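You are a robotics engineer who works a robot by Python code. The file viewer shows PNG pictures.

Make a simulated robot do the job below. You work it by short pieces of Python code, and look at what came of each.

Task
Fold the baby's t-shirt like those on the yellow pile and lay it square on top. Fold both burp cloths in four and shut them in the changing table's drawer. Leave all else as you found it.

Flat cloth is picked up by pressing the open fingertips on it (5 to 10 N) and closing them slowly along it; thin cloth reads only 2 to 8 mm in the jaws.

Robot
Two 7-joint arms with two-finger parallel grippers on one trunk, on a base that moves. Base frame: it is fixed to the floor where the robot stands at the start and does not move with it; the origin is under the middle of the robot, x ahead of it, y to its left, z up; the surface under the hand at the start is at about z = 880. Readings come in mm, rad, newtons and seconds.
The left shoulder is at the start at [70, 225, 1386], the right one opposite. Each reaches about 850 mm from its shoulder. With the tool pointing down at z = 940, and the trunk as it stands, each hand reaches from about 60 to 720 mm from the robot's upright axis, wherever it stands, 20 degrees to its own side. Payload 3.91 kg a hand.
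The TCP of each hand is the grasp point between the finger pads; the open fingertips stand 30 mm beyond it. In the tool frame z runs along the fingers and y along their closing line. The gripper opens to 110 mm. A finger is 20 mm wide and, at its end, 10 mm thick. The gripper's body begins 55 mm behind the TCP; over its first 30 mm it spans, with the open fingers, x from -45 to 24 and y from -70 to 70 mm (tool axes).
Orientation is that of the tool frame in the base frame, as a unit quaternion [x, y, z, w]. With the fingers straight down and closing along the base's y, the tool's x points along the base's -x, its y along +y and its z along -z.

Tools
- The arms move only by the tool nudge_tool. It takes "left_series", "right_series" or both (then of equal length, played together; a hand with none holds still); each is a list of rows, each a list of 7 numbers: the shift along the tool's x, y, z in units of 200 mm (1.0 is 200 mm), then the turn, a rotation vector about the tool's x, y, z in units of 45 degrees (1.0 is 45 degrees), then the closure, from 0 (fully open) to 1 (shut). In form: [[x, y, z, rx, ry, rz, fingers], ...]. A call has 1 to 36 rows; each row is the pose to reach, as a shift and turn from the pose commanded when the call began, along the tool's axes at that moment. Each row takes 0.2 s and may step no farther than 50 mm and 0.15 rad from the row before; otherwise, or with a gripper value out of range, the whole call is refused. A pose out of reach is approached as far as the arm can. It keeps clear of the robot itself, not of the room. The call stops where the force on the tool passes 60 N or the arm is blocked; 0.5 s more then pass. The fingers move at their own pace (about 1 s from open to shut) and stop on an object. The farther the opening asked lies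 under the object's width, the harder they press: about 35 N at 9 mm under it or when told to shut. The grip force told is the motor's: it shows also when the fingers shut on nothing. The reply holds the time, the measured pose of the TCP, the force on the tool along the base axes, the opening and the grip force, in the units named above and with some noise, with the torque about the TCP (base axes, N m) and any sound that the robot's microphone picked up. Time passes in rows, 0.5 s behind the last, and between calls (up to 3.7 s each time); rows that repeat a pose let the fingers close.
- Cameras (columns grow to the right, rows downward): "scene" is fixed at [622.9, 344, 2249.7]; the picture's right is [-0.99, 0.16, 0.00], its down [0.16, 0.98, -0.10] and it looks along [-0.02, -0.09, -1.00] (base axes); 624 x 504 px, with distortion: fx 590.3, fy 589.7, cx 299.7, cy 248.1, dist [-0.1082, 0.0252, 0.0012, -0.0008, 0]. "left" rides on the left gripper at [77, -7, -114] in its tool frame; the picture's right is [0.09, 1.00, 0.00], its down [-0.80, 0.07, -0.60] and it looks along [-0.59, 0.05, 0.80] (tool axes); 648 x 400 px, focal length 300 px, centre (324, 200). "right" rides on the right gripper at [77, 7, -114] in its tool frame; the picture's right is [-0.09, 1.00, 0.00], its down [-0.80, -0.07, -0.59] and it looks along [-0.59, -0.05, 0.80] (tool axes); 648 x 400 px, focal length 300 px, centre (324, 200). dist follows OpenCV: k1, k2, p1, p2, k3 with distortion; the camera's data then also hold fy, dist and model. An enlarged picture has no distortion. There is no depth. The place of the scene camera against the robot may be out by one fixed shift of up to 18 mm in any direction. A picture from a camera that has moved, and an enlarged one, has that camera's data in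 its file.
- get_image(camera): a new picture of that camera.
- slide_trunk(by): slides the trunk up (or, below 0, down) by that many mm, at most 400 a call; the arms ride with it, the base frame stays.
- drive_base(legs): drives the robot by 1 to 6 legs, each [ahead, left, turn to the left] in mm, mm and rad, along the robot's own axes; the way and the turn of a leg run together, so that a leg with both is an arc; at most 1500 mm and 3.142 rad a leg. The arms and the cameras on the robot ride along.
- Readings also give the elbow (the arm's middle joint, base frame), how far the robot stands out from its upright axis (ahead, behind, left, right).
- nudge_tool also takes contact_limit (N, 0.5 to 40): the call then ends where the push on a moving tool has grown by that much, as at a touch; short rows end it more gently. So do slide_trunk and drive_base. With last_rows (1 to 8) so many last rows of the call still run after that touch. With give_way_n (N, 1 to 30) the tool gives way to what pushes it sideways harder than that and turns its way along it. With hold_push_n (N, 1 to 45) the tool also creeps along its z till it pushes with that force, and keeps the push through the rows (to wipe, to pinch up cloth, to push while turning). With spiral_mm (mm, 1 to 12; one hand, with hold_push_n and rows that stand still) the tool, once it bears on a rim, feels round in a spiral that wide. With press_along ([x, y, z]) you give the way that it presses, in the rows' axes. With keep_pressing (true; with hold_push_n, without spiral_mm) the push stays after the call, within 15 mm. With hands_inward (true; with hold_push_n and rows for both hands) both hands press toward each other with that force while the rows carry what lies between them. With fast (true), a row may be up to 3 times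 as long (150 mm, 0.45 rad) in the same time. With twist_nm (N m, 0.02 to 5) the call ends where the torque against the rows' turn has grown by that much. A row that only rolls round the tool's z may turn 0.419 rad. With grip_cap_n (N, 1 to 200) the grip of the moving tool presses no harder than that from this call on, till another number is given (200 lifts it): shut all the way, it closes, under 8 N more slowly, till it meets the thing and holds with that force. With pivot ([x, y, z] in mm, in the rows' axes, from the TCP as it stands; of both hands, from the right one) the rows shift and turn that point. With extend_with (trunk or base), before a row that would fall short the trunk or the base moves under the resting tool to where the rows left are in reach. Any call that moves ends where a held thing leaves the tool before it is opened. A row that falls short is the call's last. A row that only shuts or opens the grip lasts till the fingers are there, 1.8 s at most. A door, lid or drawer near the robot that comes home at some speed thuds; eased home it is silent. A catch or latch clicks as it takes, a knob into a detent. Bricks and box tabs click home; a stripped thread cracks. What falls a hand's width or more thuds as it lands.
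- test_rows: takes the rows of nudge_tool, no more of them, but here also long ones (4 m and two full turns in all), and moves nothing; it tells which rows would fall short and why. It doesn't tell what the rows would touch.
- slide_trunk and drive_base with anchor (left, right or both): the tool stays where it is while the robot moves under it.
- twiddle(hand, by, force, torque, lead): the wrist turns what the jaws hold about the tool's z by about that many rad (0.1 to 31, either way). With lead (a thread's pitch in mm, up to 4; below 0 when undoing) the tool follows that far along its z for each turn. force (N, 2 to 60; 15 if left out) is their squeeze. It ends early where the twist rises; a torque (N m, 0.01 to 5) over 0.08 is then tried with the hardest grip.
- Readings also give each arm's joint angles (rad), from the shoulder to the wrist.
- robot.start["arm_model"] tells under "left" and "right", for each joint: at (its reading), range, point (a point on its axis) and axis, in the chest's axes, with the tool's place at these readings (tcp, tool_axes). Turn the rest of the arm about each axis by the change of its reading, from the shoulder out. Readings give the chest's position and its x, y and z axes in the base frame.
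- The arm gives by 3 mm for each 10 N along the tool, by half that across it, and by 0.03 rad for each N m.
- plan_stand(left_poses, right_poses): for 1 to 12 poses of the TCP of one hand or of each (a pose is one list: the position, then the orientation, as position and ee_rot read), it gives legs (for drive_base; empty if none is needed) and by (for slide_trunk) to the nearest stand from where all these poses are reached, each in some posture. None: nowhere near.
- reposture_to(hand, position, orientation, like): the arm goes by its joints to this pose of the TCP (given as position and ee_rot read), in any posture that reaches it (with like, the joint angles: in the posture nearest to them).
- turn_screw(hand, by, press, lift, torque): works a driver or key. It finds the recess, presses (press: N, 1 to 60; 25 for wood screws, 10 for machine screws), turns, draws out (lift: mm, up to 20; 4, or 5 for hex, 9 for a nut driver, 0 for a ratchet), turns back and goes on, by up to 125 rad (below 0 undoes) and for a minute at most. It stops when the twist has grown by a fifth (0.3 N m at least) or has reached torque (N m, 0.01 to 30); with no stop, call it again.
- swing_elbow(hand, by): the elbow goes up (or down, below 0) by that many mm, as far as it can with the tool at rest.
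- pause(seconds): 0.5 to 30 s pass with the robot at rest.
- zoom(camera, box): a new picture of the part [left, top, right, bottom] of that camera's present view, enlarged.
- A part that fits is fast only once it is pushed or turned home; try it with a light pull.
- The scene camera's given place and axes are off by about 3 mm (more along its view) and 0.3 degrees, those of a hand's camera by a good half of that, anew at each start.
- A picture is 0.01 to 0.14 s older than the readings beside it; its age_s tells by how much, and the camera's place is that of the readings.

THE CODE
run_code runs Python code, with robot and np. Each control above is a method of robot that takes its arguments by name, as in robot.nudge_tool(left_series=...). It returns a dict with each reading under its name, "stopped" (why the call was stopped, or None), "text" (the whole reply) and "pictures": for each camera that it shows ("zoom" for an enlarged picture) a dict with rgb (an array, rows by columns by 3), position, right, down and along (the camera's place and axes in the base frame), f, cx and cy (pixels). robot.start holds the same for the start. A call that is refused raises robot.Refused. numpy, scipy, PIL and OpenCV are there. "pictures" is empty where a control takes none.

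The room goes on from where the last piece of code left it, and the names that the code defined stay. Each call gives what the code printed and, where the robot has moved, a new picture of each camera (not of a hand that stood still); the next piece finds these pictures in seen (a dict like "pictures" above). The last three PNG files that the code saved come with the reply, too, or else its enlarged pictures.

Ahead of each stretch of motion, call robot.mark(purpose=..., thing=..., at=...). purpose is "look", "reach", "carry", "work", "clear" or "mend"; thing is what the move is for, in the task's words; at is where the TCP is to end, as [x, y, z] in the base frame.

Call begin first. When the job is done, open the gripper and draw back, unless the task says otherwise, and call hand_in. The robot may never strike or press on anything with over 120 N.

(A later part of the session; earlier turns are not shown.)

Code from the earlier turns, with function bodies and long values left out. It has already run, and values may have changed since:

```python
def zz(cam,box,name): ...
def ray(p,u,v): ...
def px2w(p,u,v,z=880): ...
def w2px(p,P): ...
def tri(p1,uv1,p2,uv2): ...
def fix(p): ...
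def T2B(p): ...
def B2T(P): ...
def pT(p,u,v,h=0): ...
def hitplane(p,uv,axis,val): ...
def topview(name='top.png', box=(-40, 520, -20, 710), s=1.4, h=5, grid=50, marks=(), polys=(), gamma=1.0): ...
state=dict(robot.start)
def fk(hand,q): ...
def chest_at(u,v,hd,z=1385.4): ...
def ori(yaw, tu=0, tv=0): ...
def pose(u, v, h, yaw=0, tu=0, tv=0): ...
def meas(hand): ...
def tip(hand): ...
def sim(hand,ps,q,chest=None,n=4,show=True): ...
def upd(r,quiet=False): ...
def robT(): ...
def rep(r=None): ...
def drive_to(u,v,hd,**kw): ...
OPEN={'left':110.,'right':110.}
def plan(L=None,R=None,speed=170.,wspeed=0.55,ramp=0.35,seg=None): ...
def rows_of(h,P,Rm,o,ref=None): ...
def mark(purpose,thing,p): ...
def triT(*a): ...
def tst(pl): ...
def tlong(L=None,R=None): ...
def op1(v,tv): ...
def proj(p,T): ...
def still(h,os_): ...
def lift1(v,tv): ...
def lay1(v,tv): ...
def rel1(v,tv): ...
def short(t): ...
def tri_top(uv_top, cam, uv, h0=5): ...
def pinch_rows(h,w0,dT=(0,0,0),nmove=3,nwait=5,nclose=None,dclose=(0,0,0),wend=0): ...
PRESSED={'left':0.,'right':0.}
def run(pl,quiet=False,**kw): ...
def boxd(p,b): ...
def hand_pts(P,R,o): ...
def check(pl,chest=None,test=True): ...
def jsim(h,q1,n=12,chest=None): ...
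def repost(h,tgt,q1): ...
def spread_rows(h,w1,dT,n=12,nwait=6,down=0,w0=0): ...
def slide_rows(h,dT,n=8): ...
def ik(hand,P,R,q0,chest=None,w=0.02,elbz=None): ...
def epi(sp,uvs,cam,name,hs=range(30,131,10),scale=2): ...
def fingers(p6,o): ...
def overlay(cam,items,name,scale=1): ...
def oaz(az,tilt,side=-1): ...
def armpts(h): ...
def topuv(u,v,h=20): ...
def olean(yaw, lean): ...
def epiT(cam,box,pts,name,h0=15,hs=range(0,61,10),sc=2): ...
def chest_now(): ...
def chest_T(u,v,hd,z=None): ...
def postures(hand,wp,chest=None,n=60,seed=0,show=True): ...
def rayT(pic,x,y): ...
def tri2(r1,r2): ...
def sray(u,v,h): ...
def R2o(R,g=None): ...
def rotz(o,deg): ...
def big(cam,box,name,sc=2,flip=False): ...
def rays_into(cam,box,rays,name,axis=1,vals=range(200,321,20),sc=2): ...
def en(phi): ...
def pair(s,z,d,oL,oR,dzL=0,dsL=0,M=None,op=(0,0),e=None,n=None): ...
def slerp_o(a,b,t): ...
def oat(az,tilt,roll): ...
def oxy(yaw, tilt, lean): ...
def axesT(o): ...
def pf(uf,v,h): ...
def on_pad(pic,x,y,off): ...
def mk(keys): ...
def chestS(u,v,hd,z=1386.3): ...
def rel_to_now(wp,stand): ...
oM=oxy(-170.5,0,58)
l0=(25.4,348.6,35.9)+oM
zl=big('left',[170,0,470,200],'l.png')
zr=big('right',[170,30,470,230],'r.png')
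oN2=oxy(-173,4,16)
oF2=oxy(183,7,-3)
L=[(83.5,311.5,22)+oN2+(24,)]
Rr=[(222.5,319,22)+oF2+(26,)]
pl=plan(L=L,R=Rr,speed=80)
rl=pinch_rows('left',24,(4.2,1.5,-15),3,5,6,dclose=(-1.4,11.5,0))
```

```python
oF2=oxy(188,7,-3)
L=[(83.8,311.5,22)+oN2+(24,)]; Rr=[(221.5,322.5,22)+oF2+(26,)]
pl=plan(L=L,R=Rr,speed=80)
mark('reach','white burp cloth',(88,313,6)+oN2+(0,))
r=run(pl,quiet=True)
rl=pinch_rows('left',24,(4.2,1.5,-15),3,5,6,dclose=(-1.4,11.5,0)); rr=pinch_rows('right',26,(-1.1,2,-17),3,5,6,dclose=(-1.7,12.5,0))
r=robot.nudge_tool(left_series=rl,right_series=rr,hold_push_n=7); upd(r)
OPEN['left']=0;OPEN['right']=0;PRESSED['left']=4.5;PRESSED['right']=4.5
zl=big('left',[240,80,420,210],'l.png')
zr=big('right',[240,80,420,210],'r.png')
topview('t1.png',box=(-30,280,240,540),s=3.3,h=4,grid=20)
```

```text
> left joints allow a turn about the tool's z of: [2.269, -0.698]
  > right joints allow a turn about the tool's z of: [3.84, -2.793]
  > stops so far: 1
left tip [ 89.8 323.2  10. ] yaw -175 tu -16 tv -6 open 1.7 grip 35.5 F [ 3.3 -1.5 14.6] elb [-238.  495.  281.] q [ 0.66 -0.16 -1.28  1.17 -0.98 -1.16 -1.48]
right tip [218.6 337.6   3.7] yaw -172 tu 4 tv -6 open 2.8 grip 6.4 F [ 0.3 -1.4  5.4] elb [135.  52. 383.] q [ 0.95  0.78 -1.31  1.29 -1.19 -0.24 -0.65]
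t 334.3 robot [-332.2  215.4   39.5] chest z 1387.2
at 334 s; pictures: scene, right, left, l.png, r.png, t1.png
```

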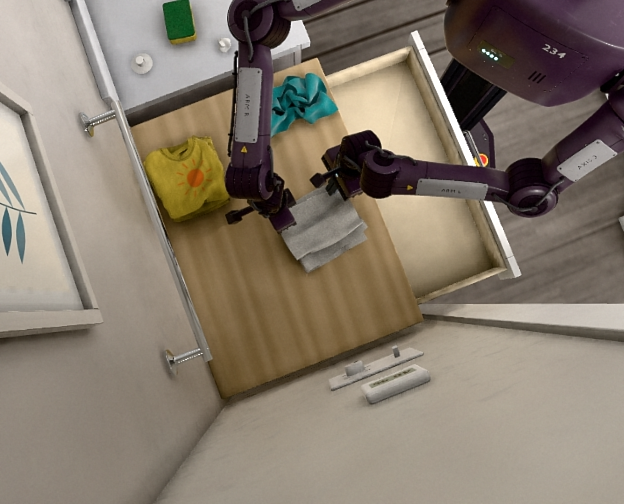

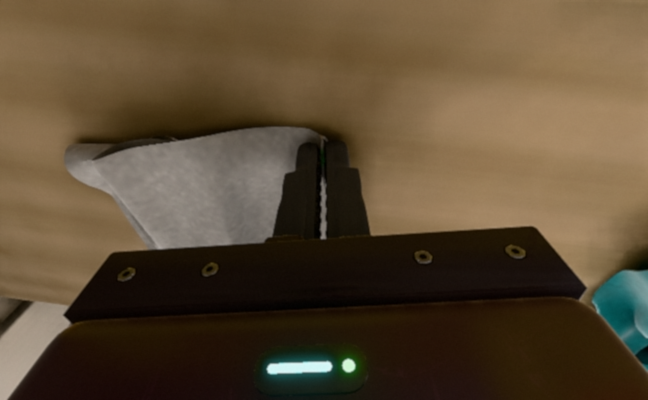

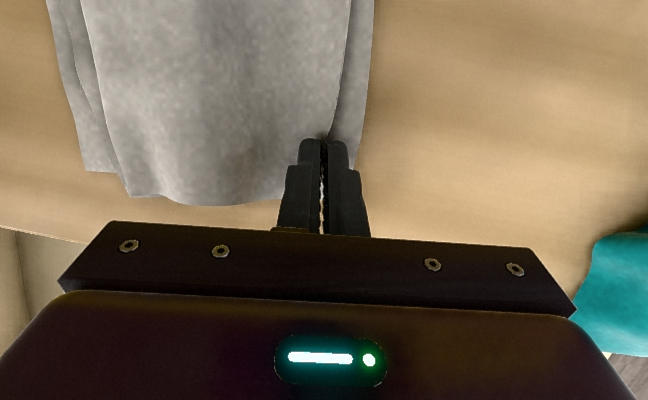

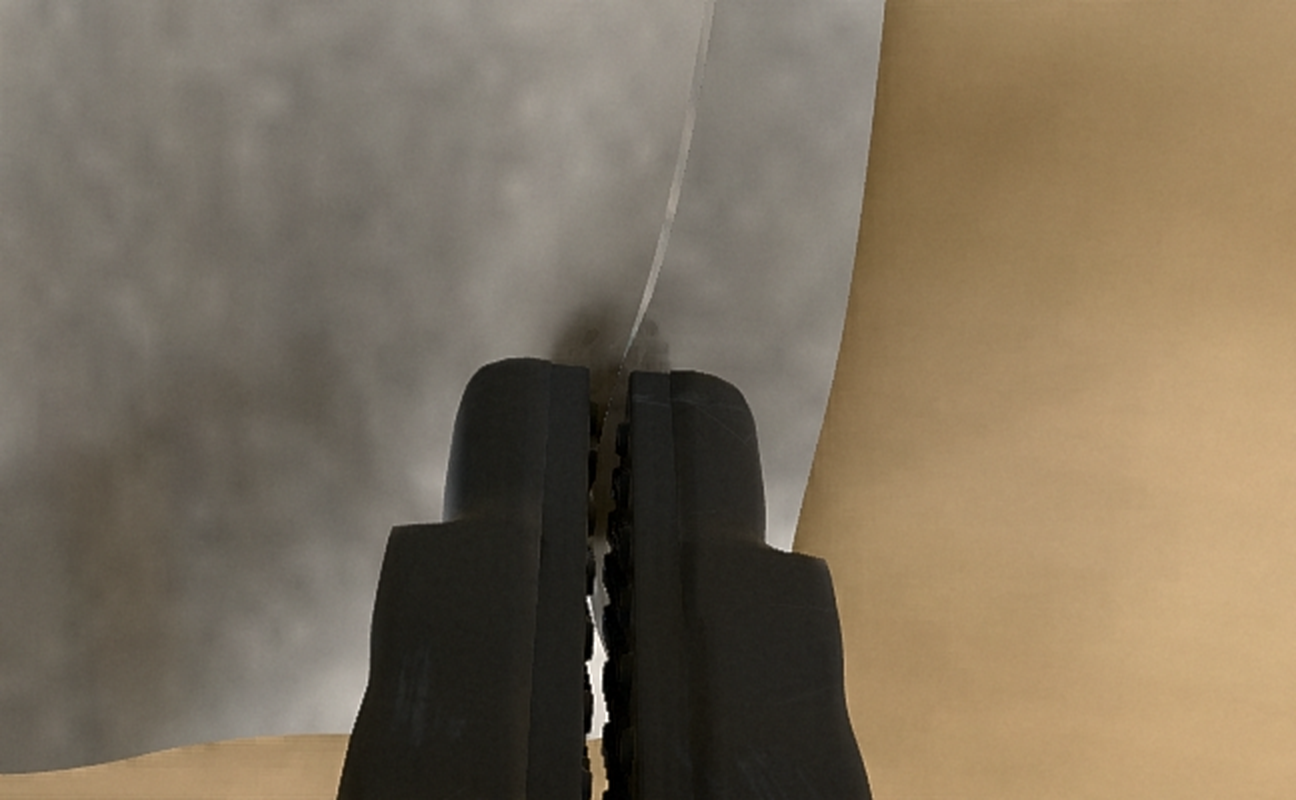

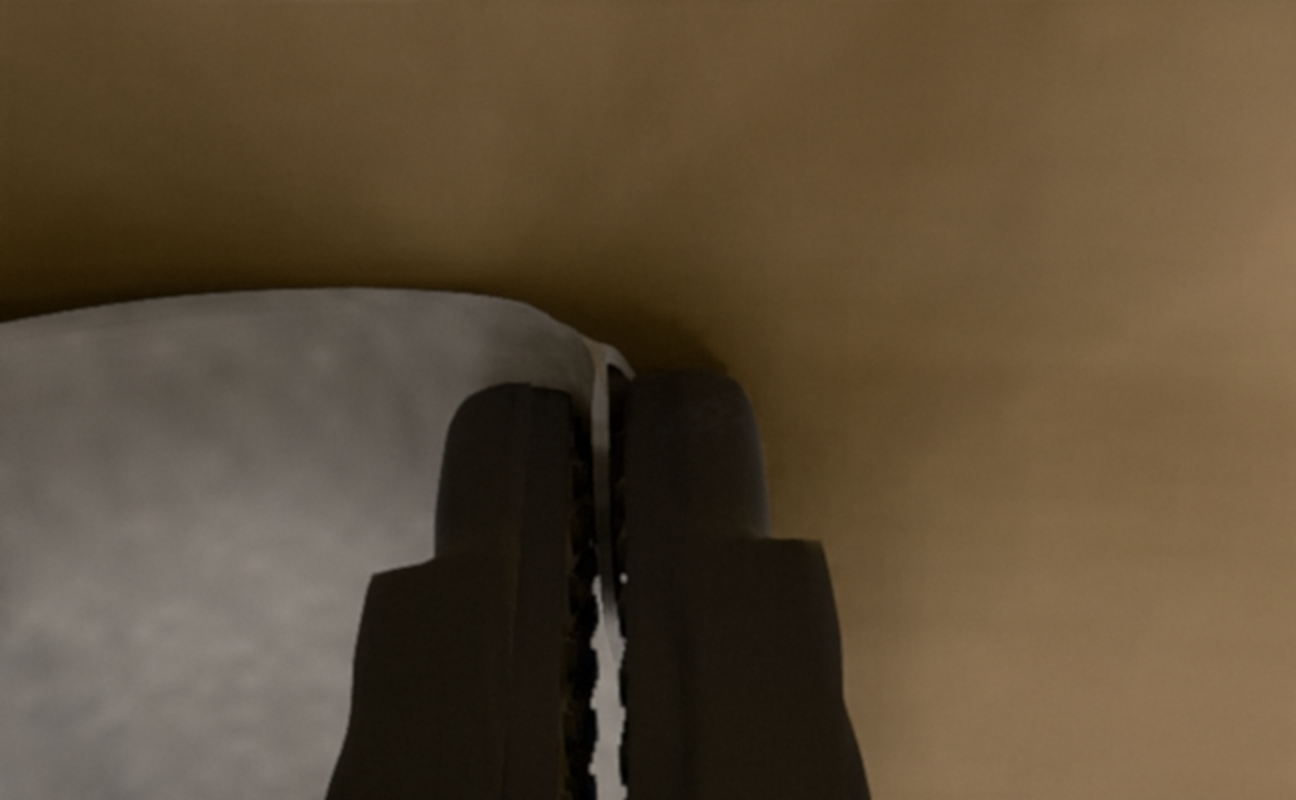

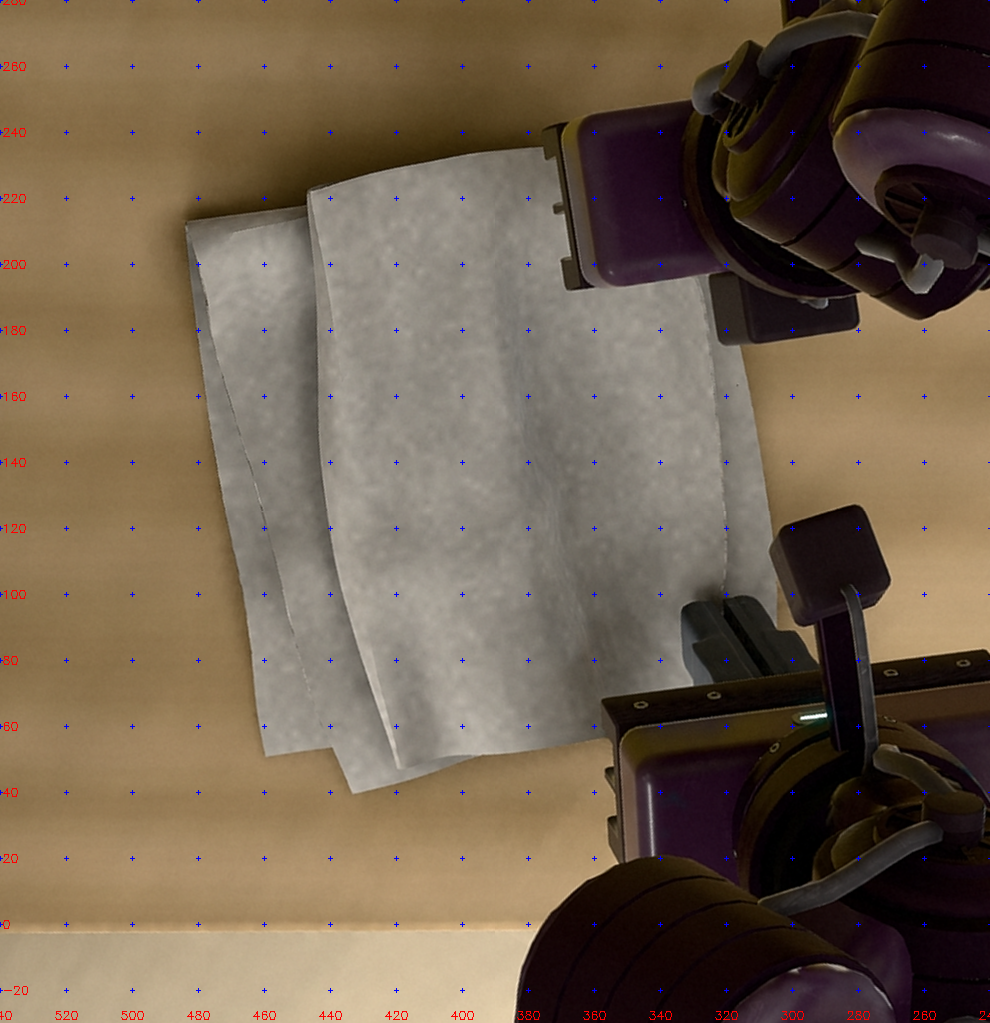

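```python
L=[(88,322,16)+oN2+(14,),(84,320,26)+oN2+(30,)]
pl=plan(L=L,seg=[0.6,0.6])
if check(pl):
    mark('mend','white burp cloth',L[-1])
    r=run(pl)
    zl=big('left',[240,80,420,210],'l.png')
    topview('t1.png',box=(40,160,270,400),s=7.5,h=4,grid=20)
```

```text
left 8 rows; err [0. 0.] table 80 {} end elbow [-239.  488.  277.] q [ 0.63 -0.17 -1.2   1.2  -1.08 -1.23 -1.44]
between arms (33, 'hand', 'wrist', 2)
every row is in reach
  > left joints allow a turn about the tool's z of: [2.443, -0.175]
  > stops so far: 1
left tip [ 82.3 321.5  23.8] yaw -174 tu -15 tv -6 open 31.1 grip 0.1 F [ 3.7  0.3 -0.9] elb [-242.  488.  276.] q [ 0.62 -0.18 -1.19  1.2  -1.09 -1.23 -1.43]
right tip [218.8 337.8   3.7] yaw -172 tu 4 tv -6 open 2.8 grip 6.6 F [-0.5 -1.   6.1] elb [135.  51. 383.] q [ 0.95  0.78 -1.31  1.3  -1.19 -0.24 -0.65]
t 336.7 robot [-332.2  215.4   39.5] chest z 1387.0
at 337 s; pictures: scene, left, l.png, t1.png
```

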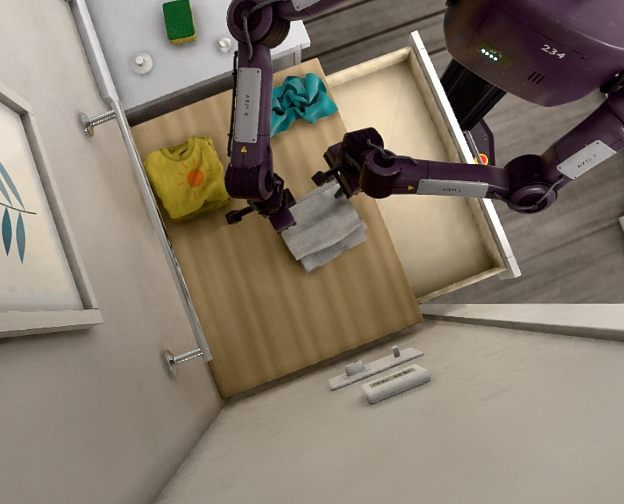

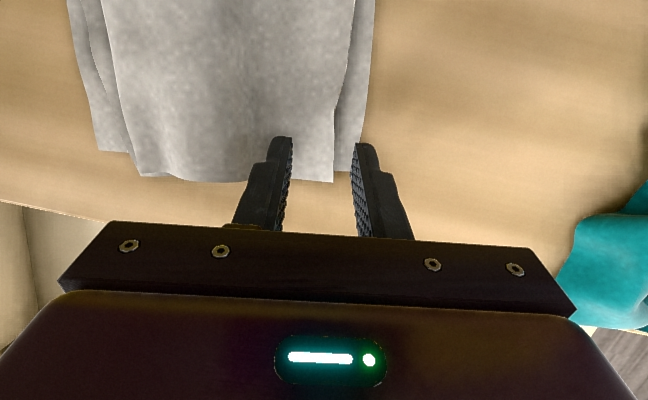

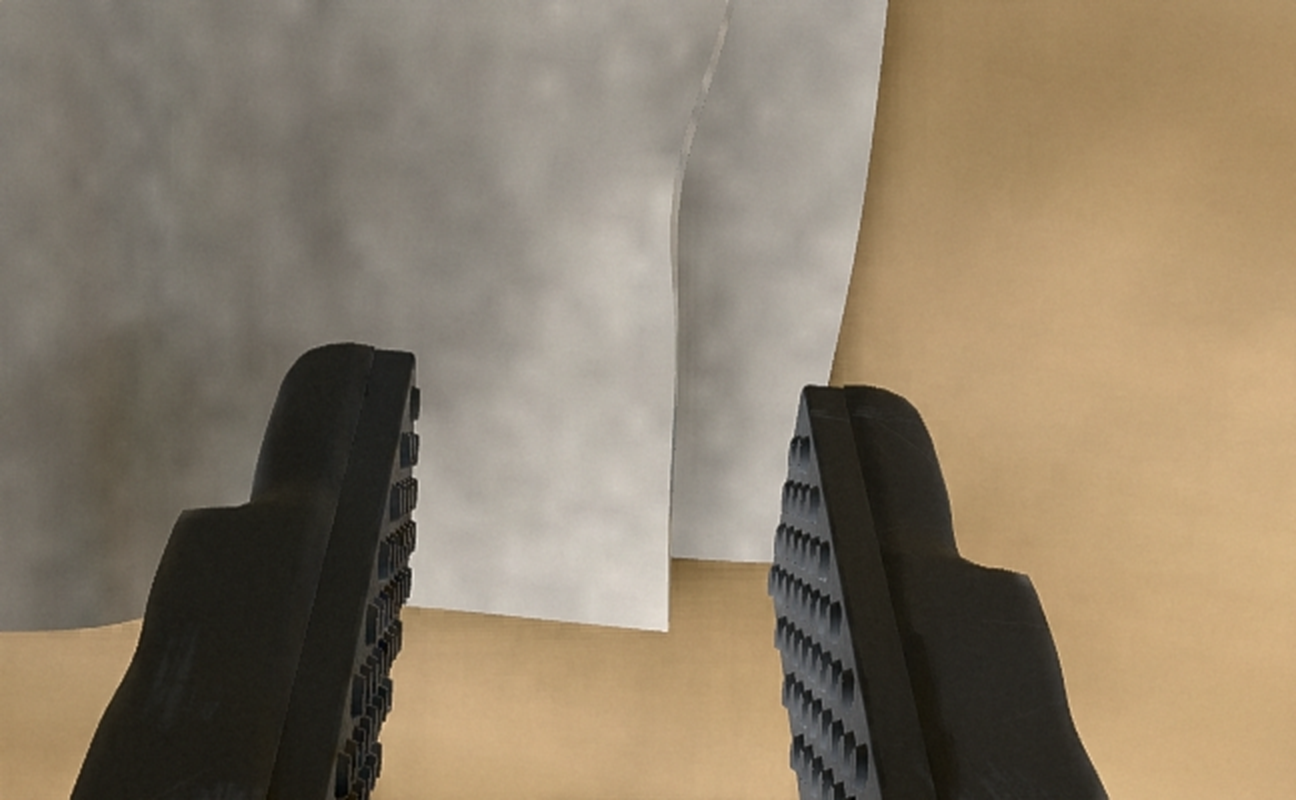

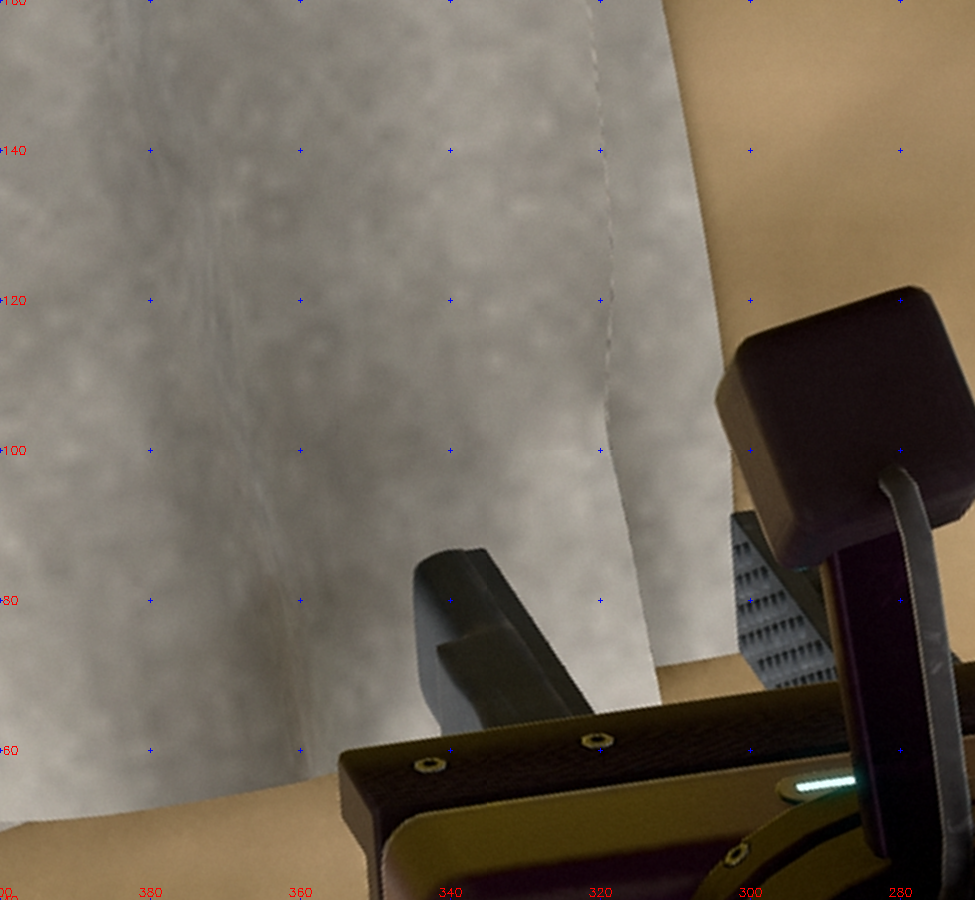

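```python
oD=oxy(-173,12,18)
L=[(104,319.5,21)+oD+(4,)]
pl=plan(L=L,speed=60); ok=check(pl)
def rowsT(h,pts,op):
    P,R=meas(h); z0=T2B(np.zeros(3))
    return [list(R.T@(T2B(np.array(p,float))-z0)/200)+[0,0,0,1-op/110] for p in pts]
print(state['left_elbow'], tlong(L=L+[(10,306,8)+oD+(4,)],R=[(218.8,337.8,3.7)+oxy(188,7,-3)+(0,),(124,324,3.7)+oxy(188,7,-3)+(0,)]))
pl2=plan(L=L+[(10,306,8)+oD+(4,)],R=[(218.8,337.8,3.7)+oxy(188,7,-3)+(0,),(124,324,3.7)+oxy(188,7,-3)+(0,)],speed=70); check(pl2)
```

```text
left 4 rows; err [0. 0.] table 81 {} end elbow [-219.  471.  289.] q [ 0.67 -0.26 -1.3   1.08 -0.92 -1.3  -1.53]
between arms (23, 'hand', 'wrist', 3)
left hand would fall short: row 3, 4 (row 3: the arm would meet the robot's body; short by 8.0 mm and 0.052 rad; no clear posture reaches the last pose from here; it does with the base -71.0 mm ahead and -71.0 to the left; it does with the tool turned by [0.087, -0.244, -0.052] rad about the base axes
[143.0, 202.0, 1154.0] left hand would fall short: row 1 (row 1: the arm would meet the robot's body; short by 18.0 mm and 0.122 rad; another posture of the arm reaches the last pose; with extend_with the robot looks for a place from which the rows are in reach)
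left 11 rows; err [0. 0.] table 70 {} end elbow [-290.  489.  245.] q [ 0.46 -0.06 -1.34  1.44 -0.93 -1.48 -1.47]
right 11 rows; err [0. 0.] table 80 {} end elbow [129.  14. 374.] q [ 0.84  0.88 -1.32  1.66 -1.16 -0.38 -0.42]
between arms (15, 'hand', 'wrist', 6)
left hand would fall short: row 2, 3, 4, 5, 6, 7, 8 (row 2: the arm would meet the robot's body; short by 12.0 mm and 0.07 rad
at 337 s; pictures: scene
```

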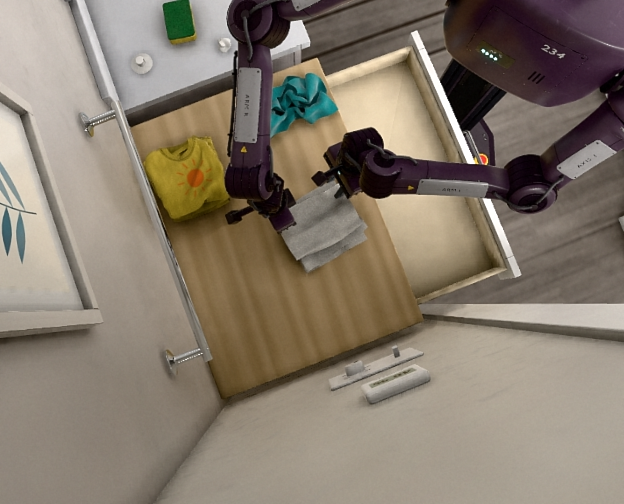

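```python
oD=oxy(-84,-40,7); print(axesT(oD))
L=[(84,322,42)+oxy(-130,-22,16)+(14,),(108,317.5,24)+oD+(3,)]
pl=plan(L=L,speed=80,wspeed=0.6); ok=check(pl)
pl2=plan(L=L+[(110,317.5,9)+oD+(3,),(16,306,9)+oD+(3,)],R=[(218.8,337.8,3.7)+oxy(188,7,-3)+(0,)]*3+[(125,326,3.7)+oxy(188,7,-3)+(0,)],speed=80,wspeed=0.6); check(pl2)
```

```text
[array([-0.18,  0.98,  0.09]), array([0.76, 0.08, 0.64]), array([ 0.62,  0.19, -0.76])]
left 16 rows; err [0. 0.] table 49 {} end elbow [-281.  522.  259.] q [ 0.59  0.01 -1.64  1.42  0.23 -1.15 -0.62]
between arms (36, 'hand', 'wrist', 0)
every row is in reach
left 23 rows; err [0. 0.] table 34 {} end elbow [-295.  559.  268.] q [ 0.66  0.13 -1.95  1.64  0.48 -1.25 -0.56]
right 23 rows; err [0. 0.] table 80 {} end elbow [129.  16. 373.] q [ 0.84  0.87 -1.32  1.65 -1.17 -0.38 -0.42]
between arms (36, 'hand', 'wrist', 0)
every row is in reach
at 337 s; pictures: scene
```

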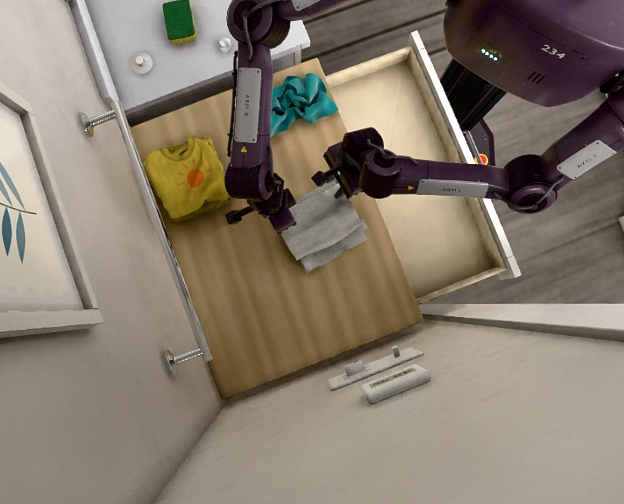

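```python
mark('mend','white burp cloth',(110,317.5,9)+oD+(3,))
r=run(pl,quiet=True)
Pm,Rm=meas('left'); dn_=list(Rm.T@np.array([0,0,-1.]))
rl=rowsT('left',[(1,0,-5),(2,0,-10),(2,0,-13)]+[(2,0,-13)]*4,3)
r=robot.nudge_tool(left_series=rl,hold_push_n=5,press_along=[float(x) for x in dn_]); upd(r)
zl=big('left',[220,60,430,230],'l.png')
```

```text
> left joints allow a turn about the tool's z of: [2.793, -1.396]
  > stops so far: 1
left tip [110.2 316.8  12.1] yaw -79 tu -39 tv -14 open 3.9 grip 0.0 F [ 3.4 -1.7  3.6] elb [-281.  519.  259.] q [ 0.59 -0.01 -1.66  1.38  0.23 -1.12 -0.59]
right tip [218.8 337.8   3.6] yaw -172 tu 4 tv -6 open 2.8 grip 6.2 F [-0.6 -1.2  6.9] elb [135.  51. 382.] q [ 0.95  0.78 -1.31  1.29 -1.19 -0.24 -0.65]
t 342.1 robot [-332.2  215.4   39.5] chest z 1387.0
at 342 s; pictures: scene, left, l.png
```

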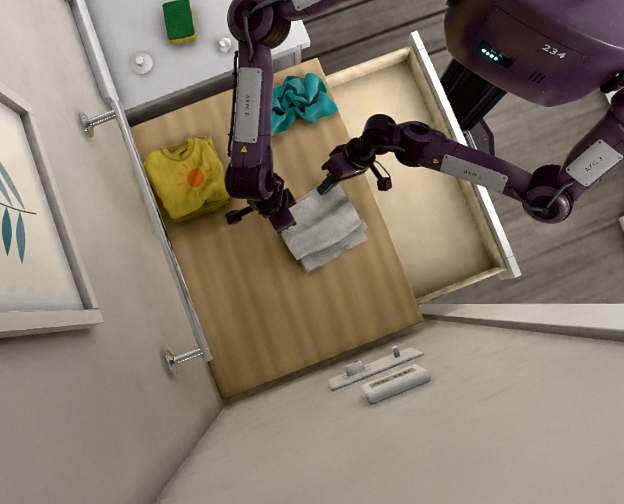

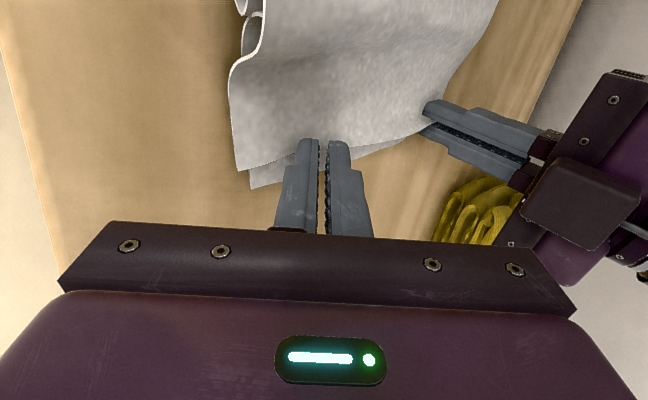

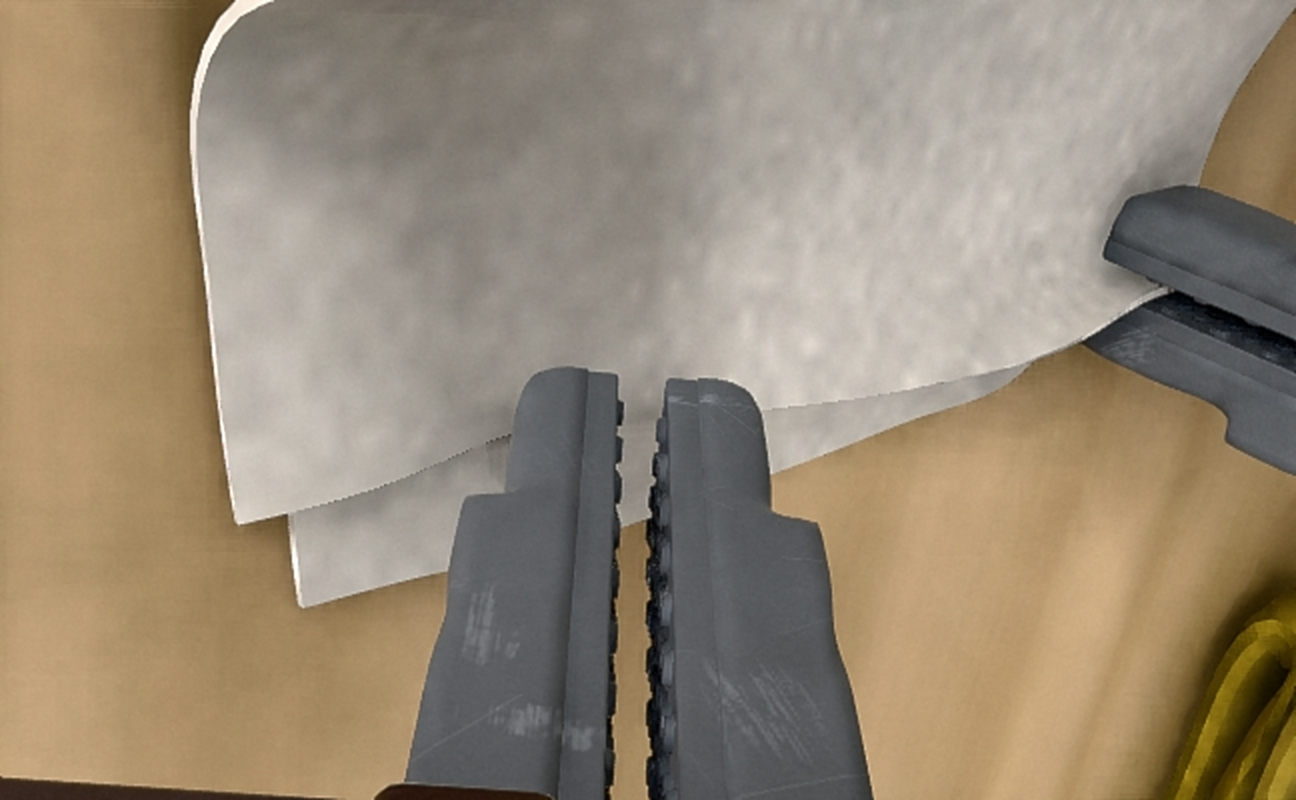

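```python
fr=[0.03,0.12,0.25,0.4,0.55,0.7,0.84,0.95,1.0]
rl=rowsT('left',[(-94*f,-10*f,-0.9) for f in fr],3)
rr=rowsT('right',[(-94*f,-10*f,min(1,f*5)*5) for f in fr],0)
mark('mend','white burp cloth',(16,307,12)+oD+(3,))
r=robot.nudge_tool(left_series=rl,right_series=rr); upd(r)
PRESSED['right']=0; PRESSED['left']=1.5
zl=big('left',[200,40,450,240],'l.png')
topview('t1.png',box=(-80,180,240,520),s=3.5,h=4,grid=20)
```

```text
> left joints allow a turn about the tool's z of: [3.491, -3.491]
  > right joints allow a turn about the tool's z of: [3.491, -2.793]
  > stops so far: 1
left tip [ 17.1 307.8  12.1] yaw -79 tu -40 tv -14 open 3.5 grip 0.0 F [ 3.7 -1.6  5.3] elb [-295.  562.  271.] q [ 0.68  0.13 -1.96  1.65  0.47 -1.26 -0.53]
right tip [124.7 328.5   6.3] yaw -172 tu 4 tv -6 open 2.5 grip 4.8 F [ 1.2 -0.6  1.1] elb [125.  18. 375.] q [ 0.84  0.87 -1.3   1.66 -1.18 -0.37 -0.41]
t 345.0 robot [-332.2  215.4   39.5] chest z 1387.0
at 345 s; pictures: scene, right, left, l.png, t1.png
```

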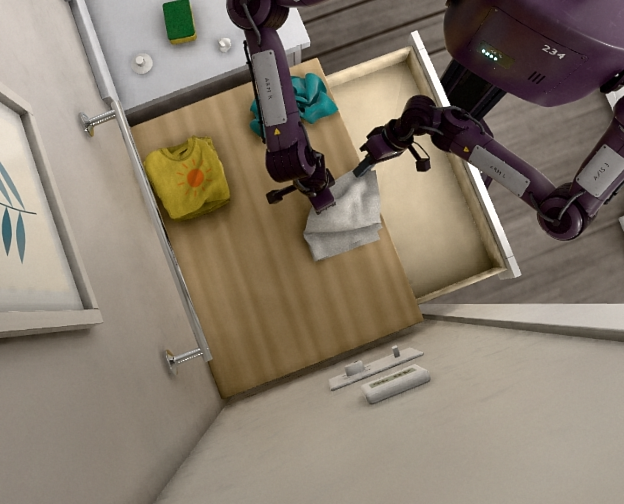

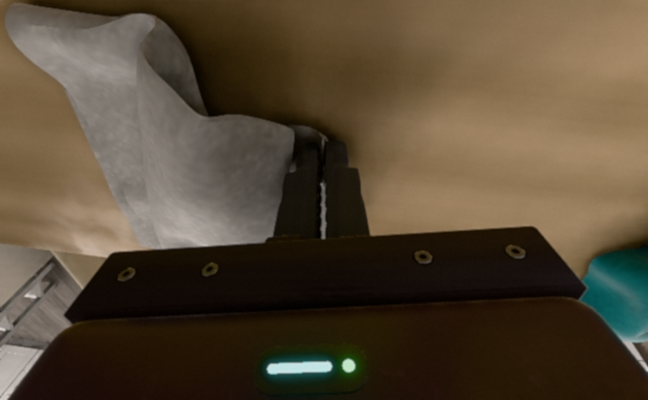

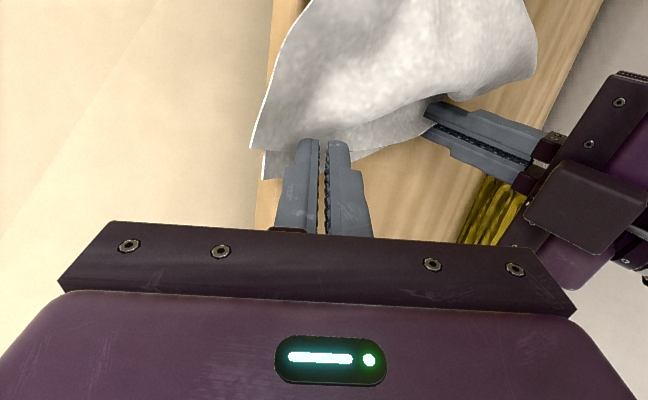

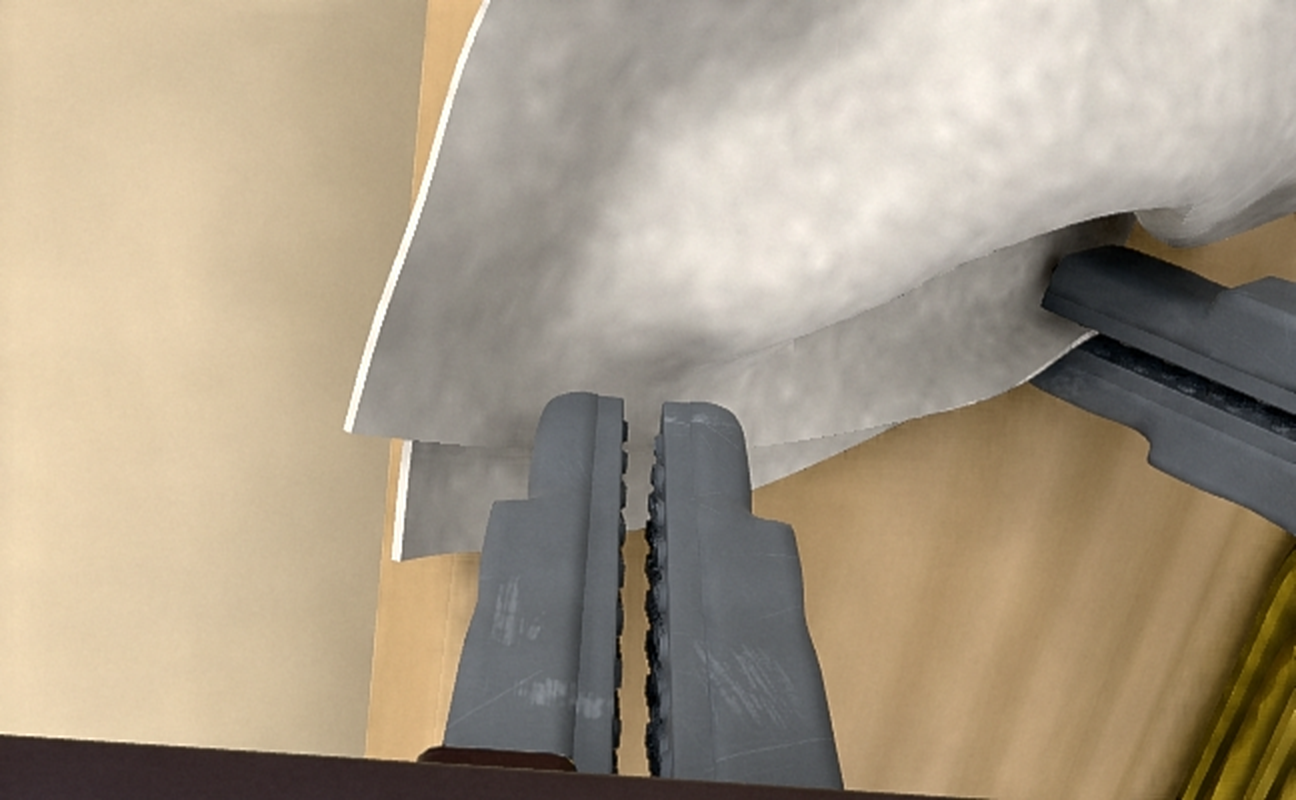

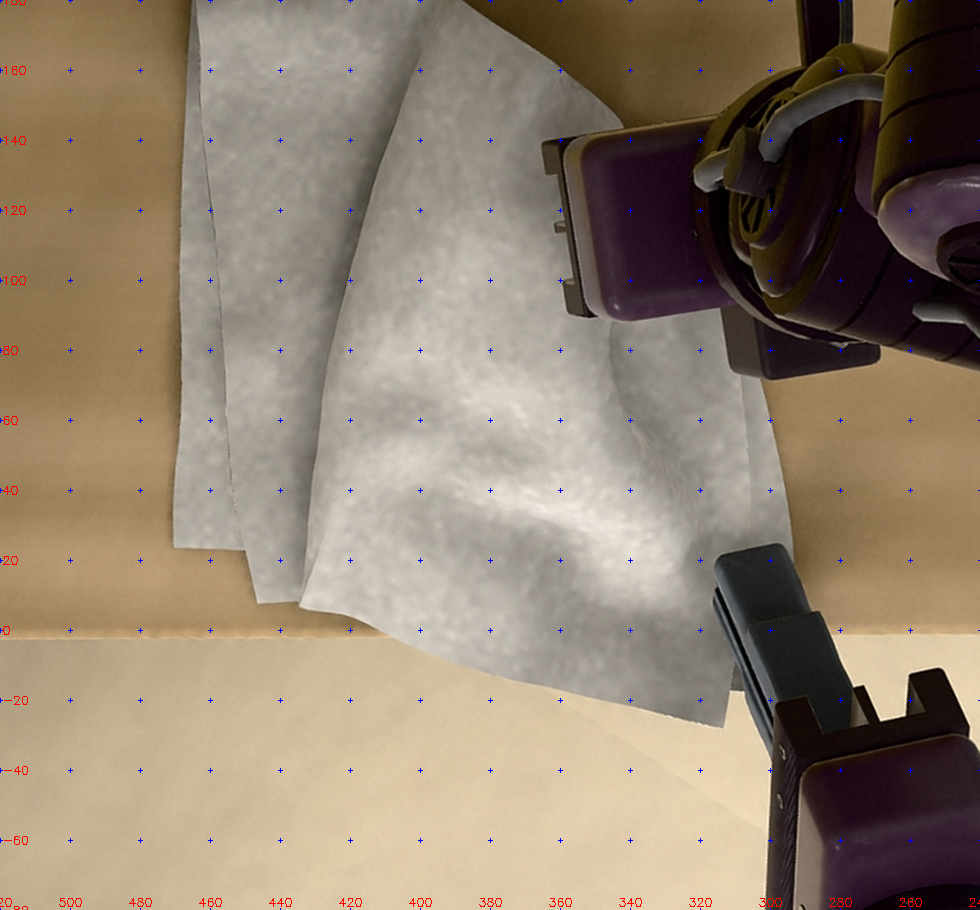

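```python
oS=oxy(-86,-66,0); print(axesT(oS))
r=None
rl=rowsT('left',[(-2.5,0,0),(-5,0,0),(-6,0,2)],3); rr=rowsT('right',[(-2.5,0,0),(-5,0,0),(-5,0,0)],0)
Pm,Rm=meas('left')
L=[(12.1,307.8,12.1)+oD+(3,),(6,309,24)+oD+(5,),(-36,316,26)+oxy(-85,-56,3)+(20,),(-44,320,5)+oS+(24,)]
r1=(119.7,328.5,6.3)+oxy(188,7,-3)+(0,)
pl=plan(L=L,R=[r1]*4,seg=[0.4,0.4,0.7,0.6])
if check(pl):
    mark('mend','white burp cloth',L[-1])
    r=run(pl)
    zl=big('left',[200,40,450,240],'l.png')
    topview('t1.png',box=(-70,70,260,400),s=7,h=2,grid=20)
```

```text
[array([-0.07,  1.  , -0.  ]), array([0.41, 0.03, 0.91]), array([ 0.91,  0.06, -0.41])]
left 13 rows; err [0.1 0. ] table 112 {'drawerfront': (50, 'hand', 12)} end elbow [-374.  559.  242.] q [ 0.45  0.29 -2.17  1.57  1.21 -0.53 -0.98]
right 13 rows; err [0. 0.] table 82 {} end elbow [128.  18. 372.] q [ 0.84  0.87 -1.31  1.67 -1.18 -0.39 -0.4 ]
between arms (78, 'hand', 'hand', 1)
every row is in reach
  > left joints allow a turn about the tool's z of: [2.094, -5.061]
  > right joints allow a turn about the tool's z of: [3.491, -2.793]
  > stops so far: 1
left tip [-45.  321.    4.1] yaw -86 tu -66 tv -8 open 23.4 grip 0.0 F [ 2.8 -3.1  0.8] elb [-297.  557.  267.] q [ 0.69  0.09 -2.54  1.52  1.4  -0.82 -0.8 ]
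right tip [119.8 328.1   6.1] yaw -172 tu 4 tv -7 open 2.5 grip 4.5 F [-0.5 -1.   0.5] elb [125.  15. 374.] q [ 0.83  0.88 -1.31  1.68 -1.17 -0.39 -0.4 ]
t 348.3 robot [-332.2  215.4   39.5] chest z 1387.0
at 348 s; pictures: scene, right, left, l.png, t1.png
```

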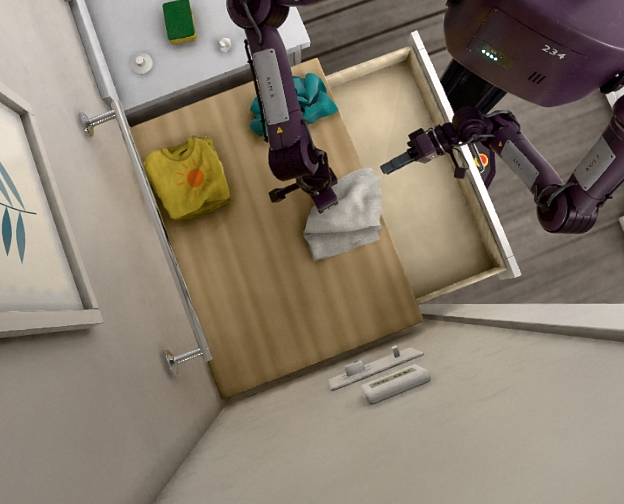

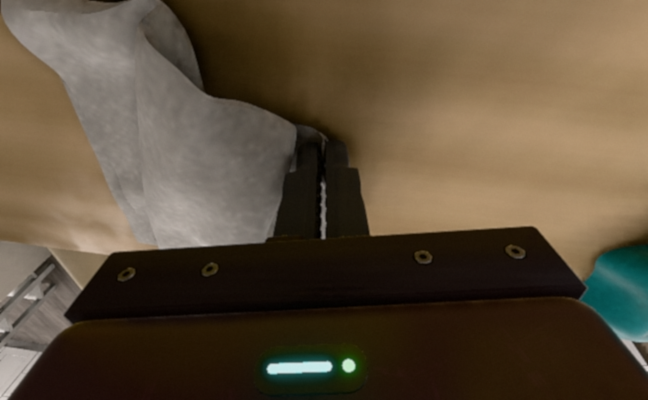

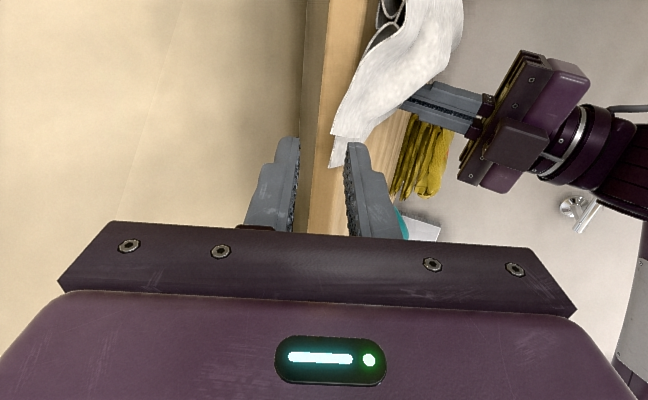

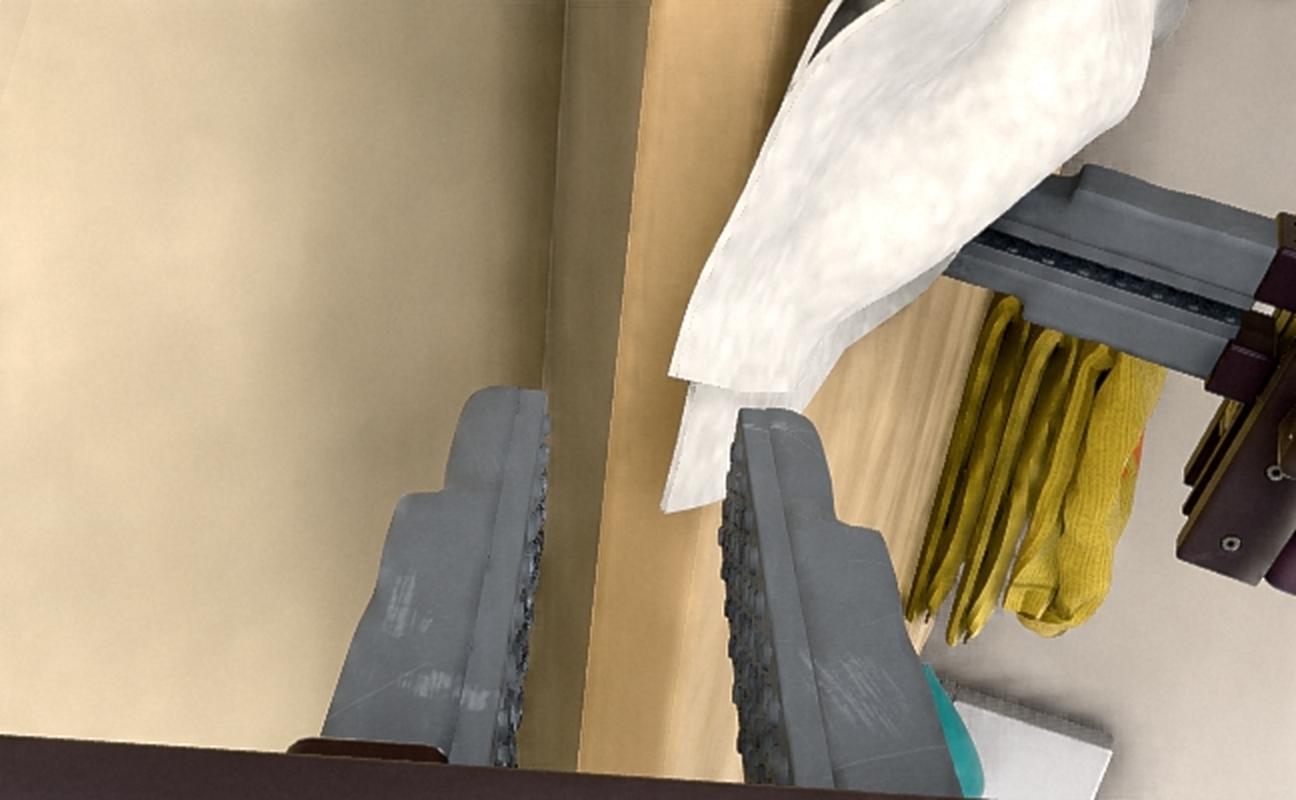

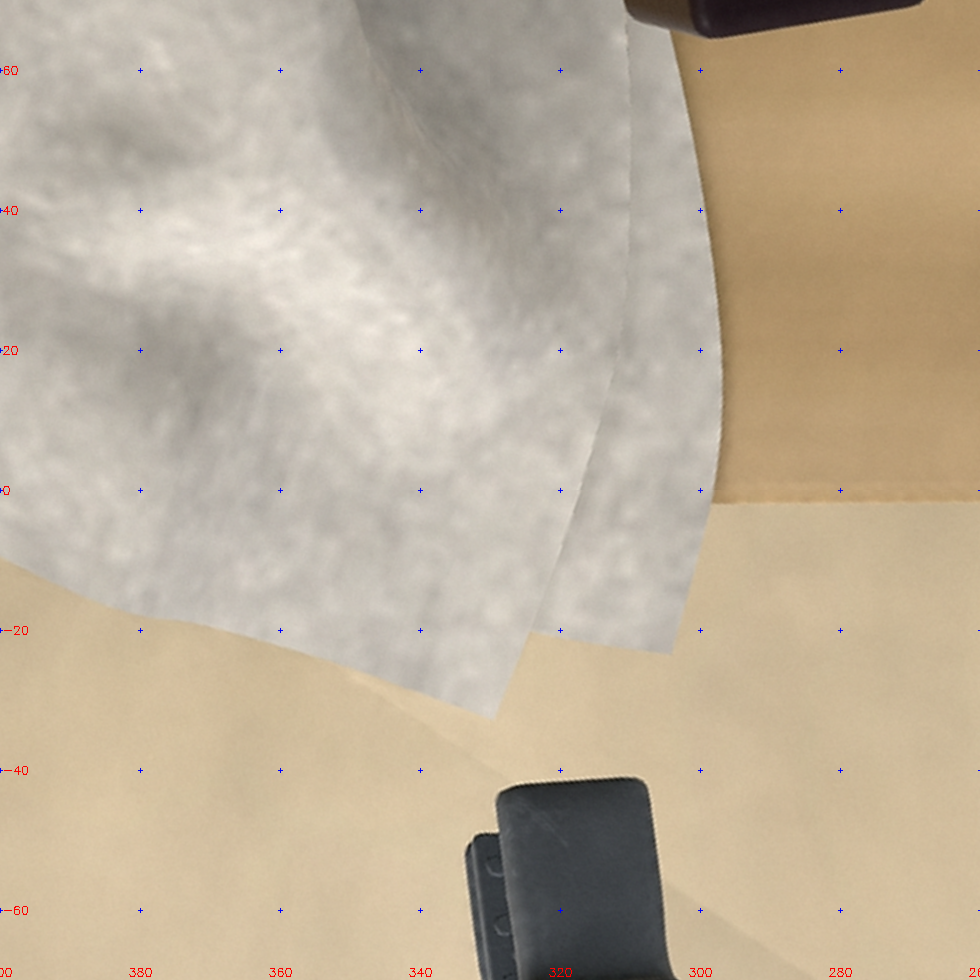

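```python
Cc=tri2(rayT(zl,668/2,376/2),sray(-32.5,329.5,2)); Dd=tri2(rayT(zl,664/2,513/2),sray(-23.5,304,2)); print(Cc,Dd)
print(tri2(rayT(zl,700/2,280/2),sray(-25,350,2)))
oS2=oxy(-93,-66,0)
L=[(-38,334,4)+oS2+(20,),(-21,336,0)+oS2+(16,)]
pl=plan(L=L,speed=60); print(check(pl))
```

```text
(array([-33.05, 328.71,   0.18]), np.float64(1.044404163874127)) (array([-24.3 , 303.04,  -0.96]), np.float64(0.9445928281717695))
(array([-26.57, 345.16,   0.3 ]), np.float64(9.360143414409425))
left 5 rows; err [0. 0.] table 1000000000 {'drawerfront': (50, 'hand', 0)} end elbow [-325.  594.  276.] q [ 0.7   0.27 -2.36  1.57  1.1  -0.58 -0.74]
between arms (154, 'hand', 'hand', 4)
every row is in reach
True
at 348 s; pictures: scene
```

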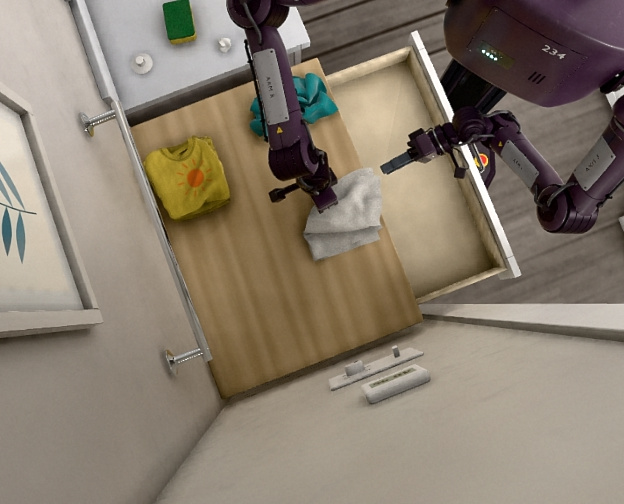

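```python
L=[(-38,334,4)+oS2+(20,),(-21,336,1)+oS2+(16,)]
mark('mend','white burp cloth',(-19,311,13)+oS2+(0,))
r=run(plan(L=L,speed=60),quiet=True)
r=robot.nudge_tool(left_series=[[0,0,0,0,0,0,1.0]]); upd(r,True); OPEN['left']=0; print(r['left_gripper_width'])
if r['left_gripper_width']>0.8:
    L=[(-20,329,13)+oS2+(0,),(-18,310,13)+oxy(-88,-66,0)+(0,)]
    r=run(plan(L=L,speed=45))
zl=big('left',[200,40,450,240],'l.png')
topview('t1.png',box=(-70,70,260,400),s=7,h=2,grid=20)
```

```text
1.7
  > left joints allow a turn about the tool's z of: [2.269, -5.061]
  > stops so far: 1
left tip [-18.7 310.5  13. ] yaw -88 tu -66 tv -4 open 1.7 grip 35.2 F [ 0.8 -2.6  0. ] elb [-351.  563.  249.] q [ 0.53  0.24 -2.2   1.56  1.15 -0.59 -0.93]
right tip [119.6 328.2   6. ] yaw -172 tu 4 tv -7 open 2.5 grip 4.6 F [ 0.5 -0.   0. ] elb [125.  16. 374.] q [ 0.83  0.88 -1.31  1.68 -1.17 -0.39 -0.4 ]
t 352.2 robot [-332.2  215.4   39.5] chest z 1387.4
at 352 s; pictures: scene, left, l.png, t1.png
```

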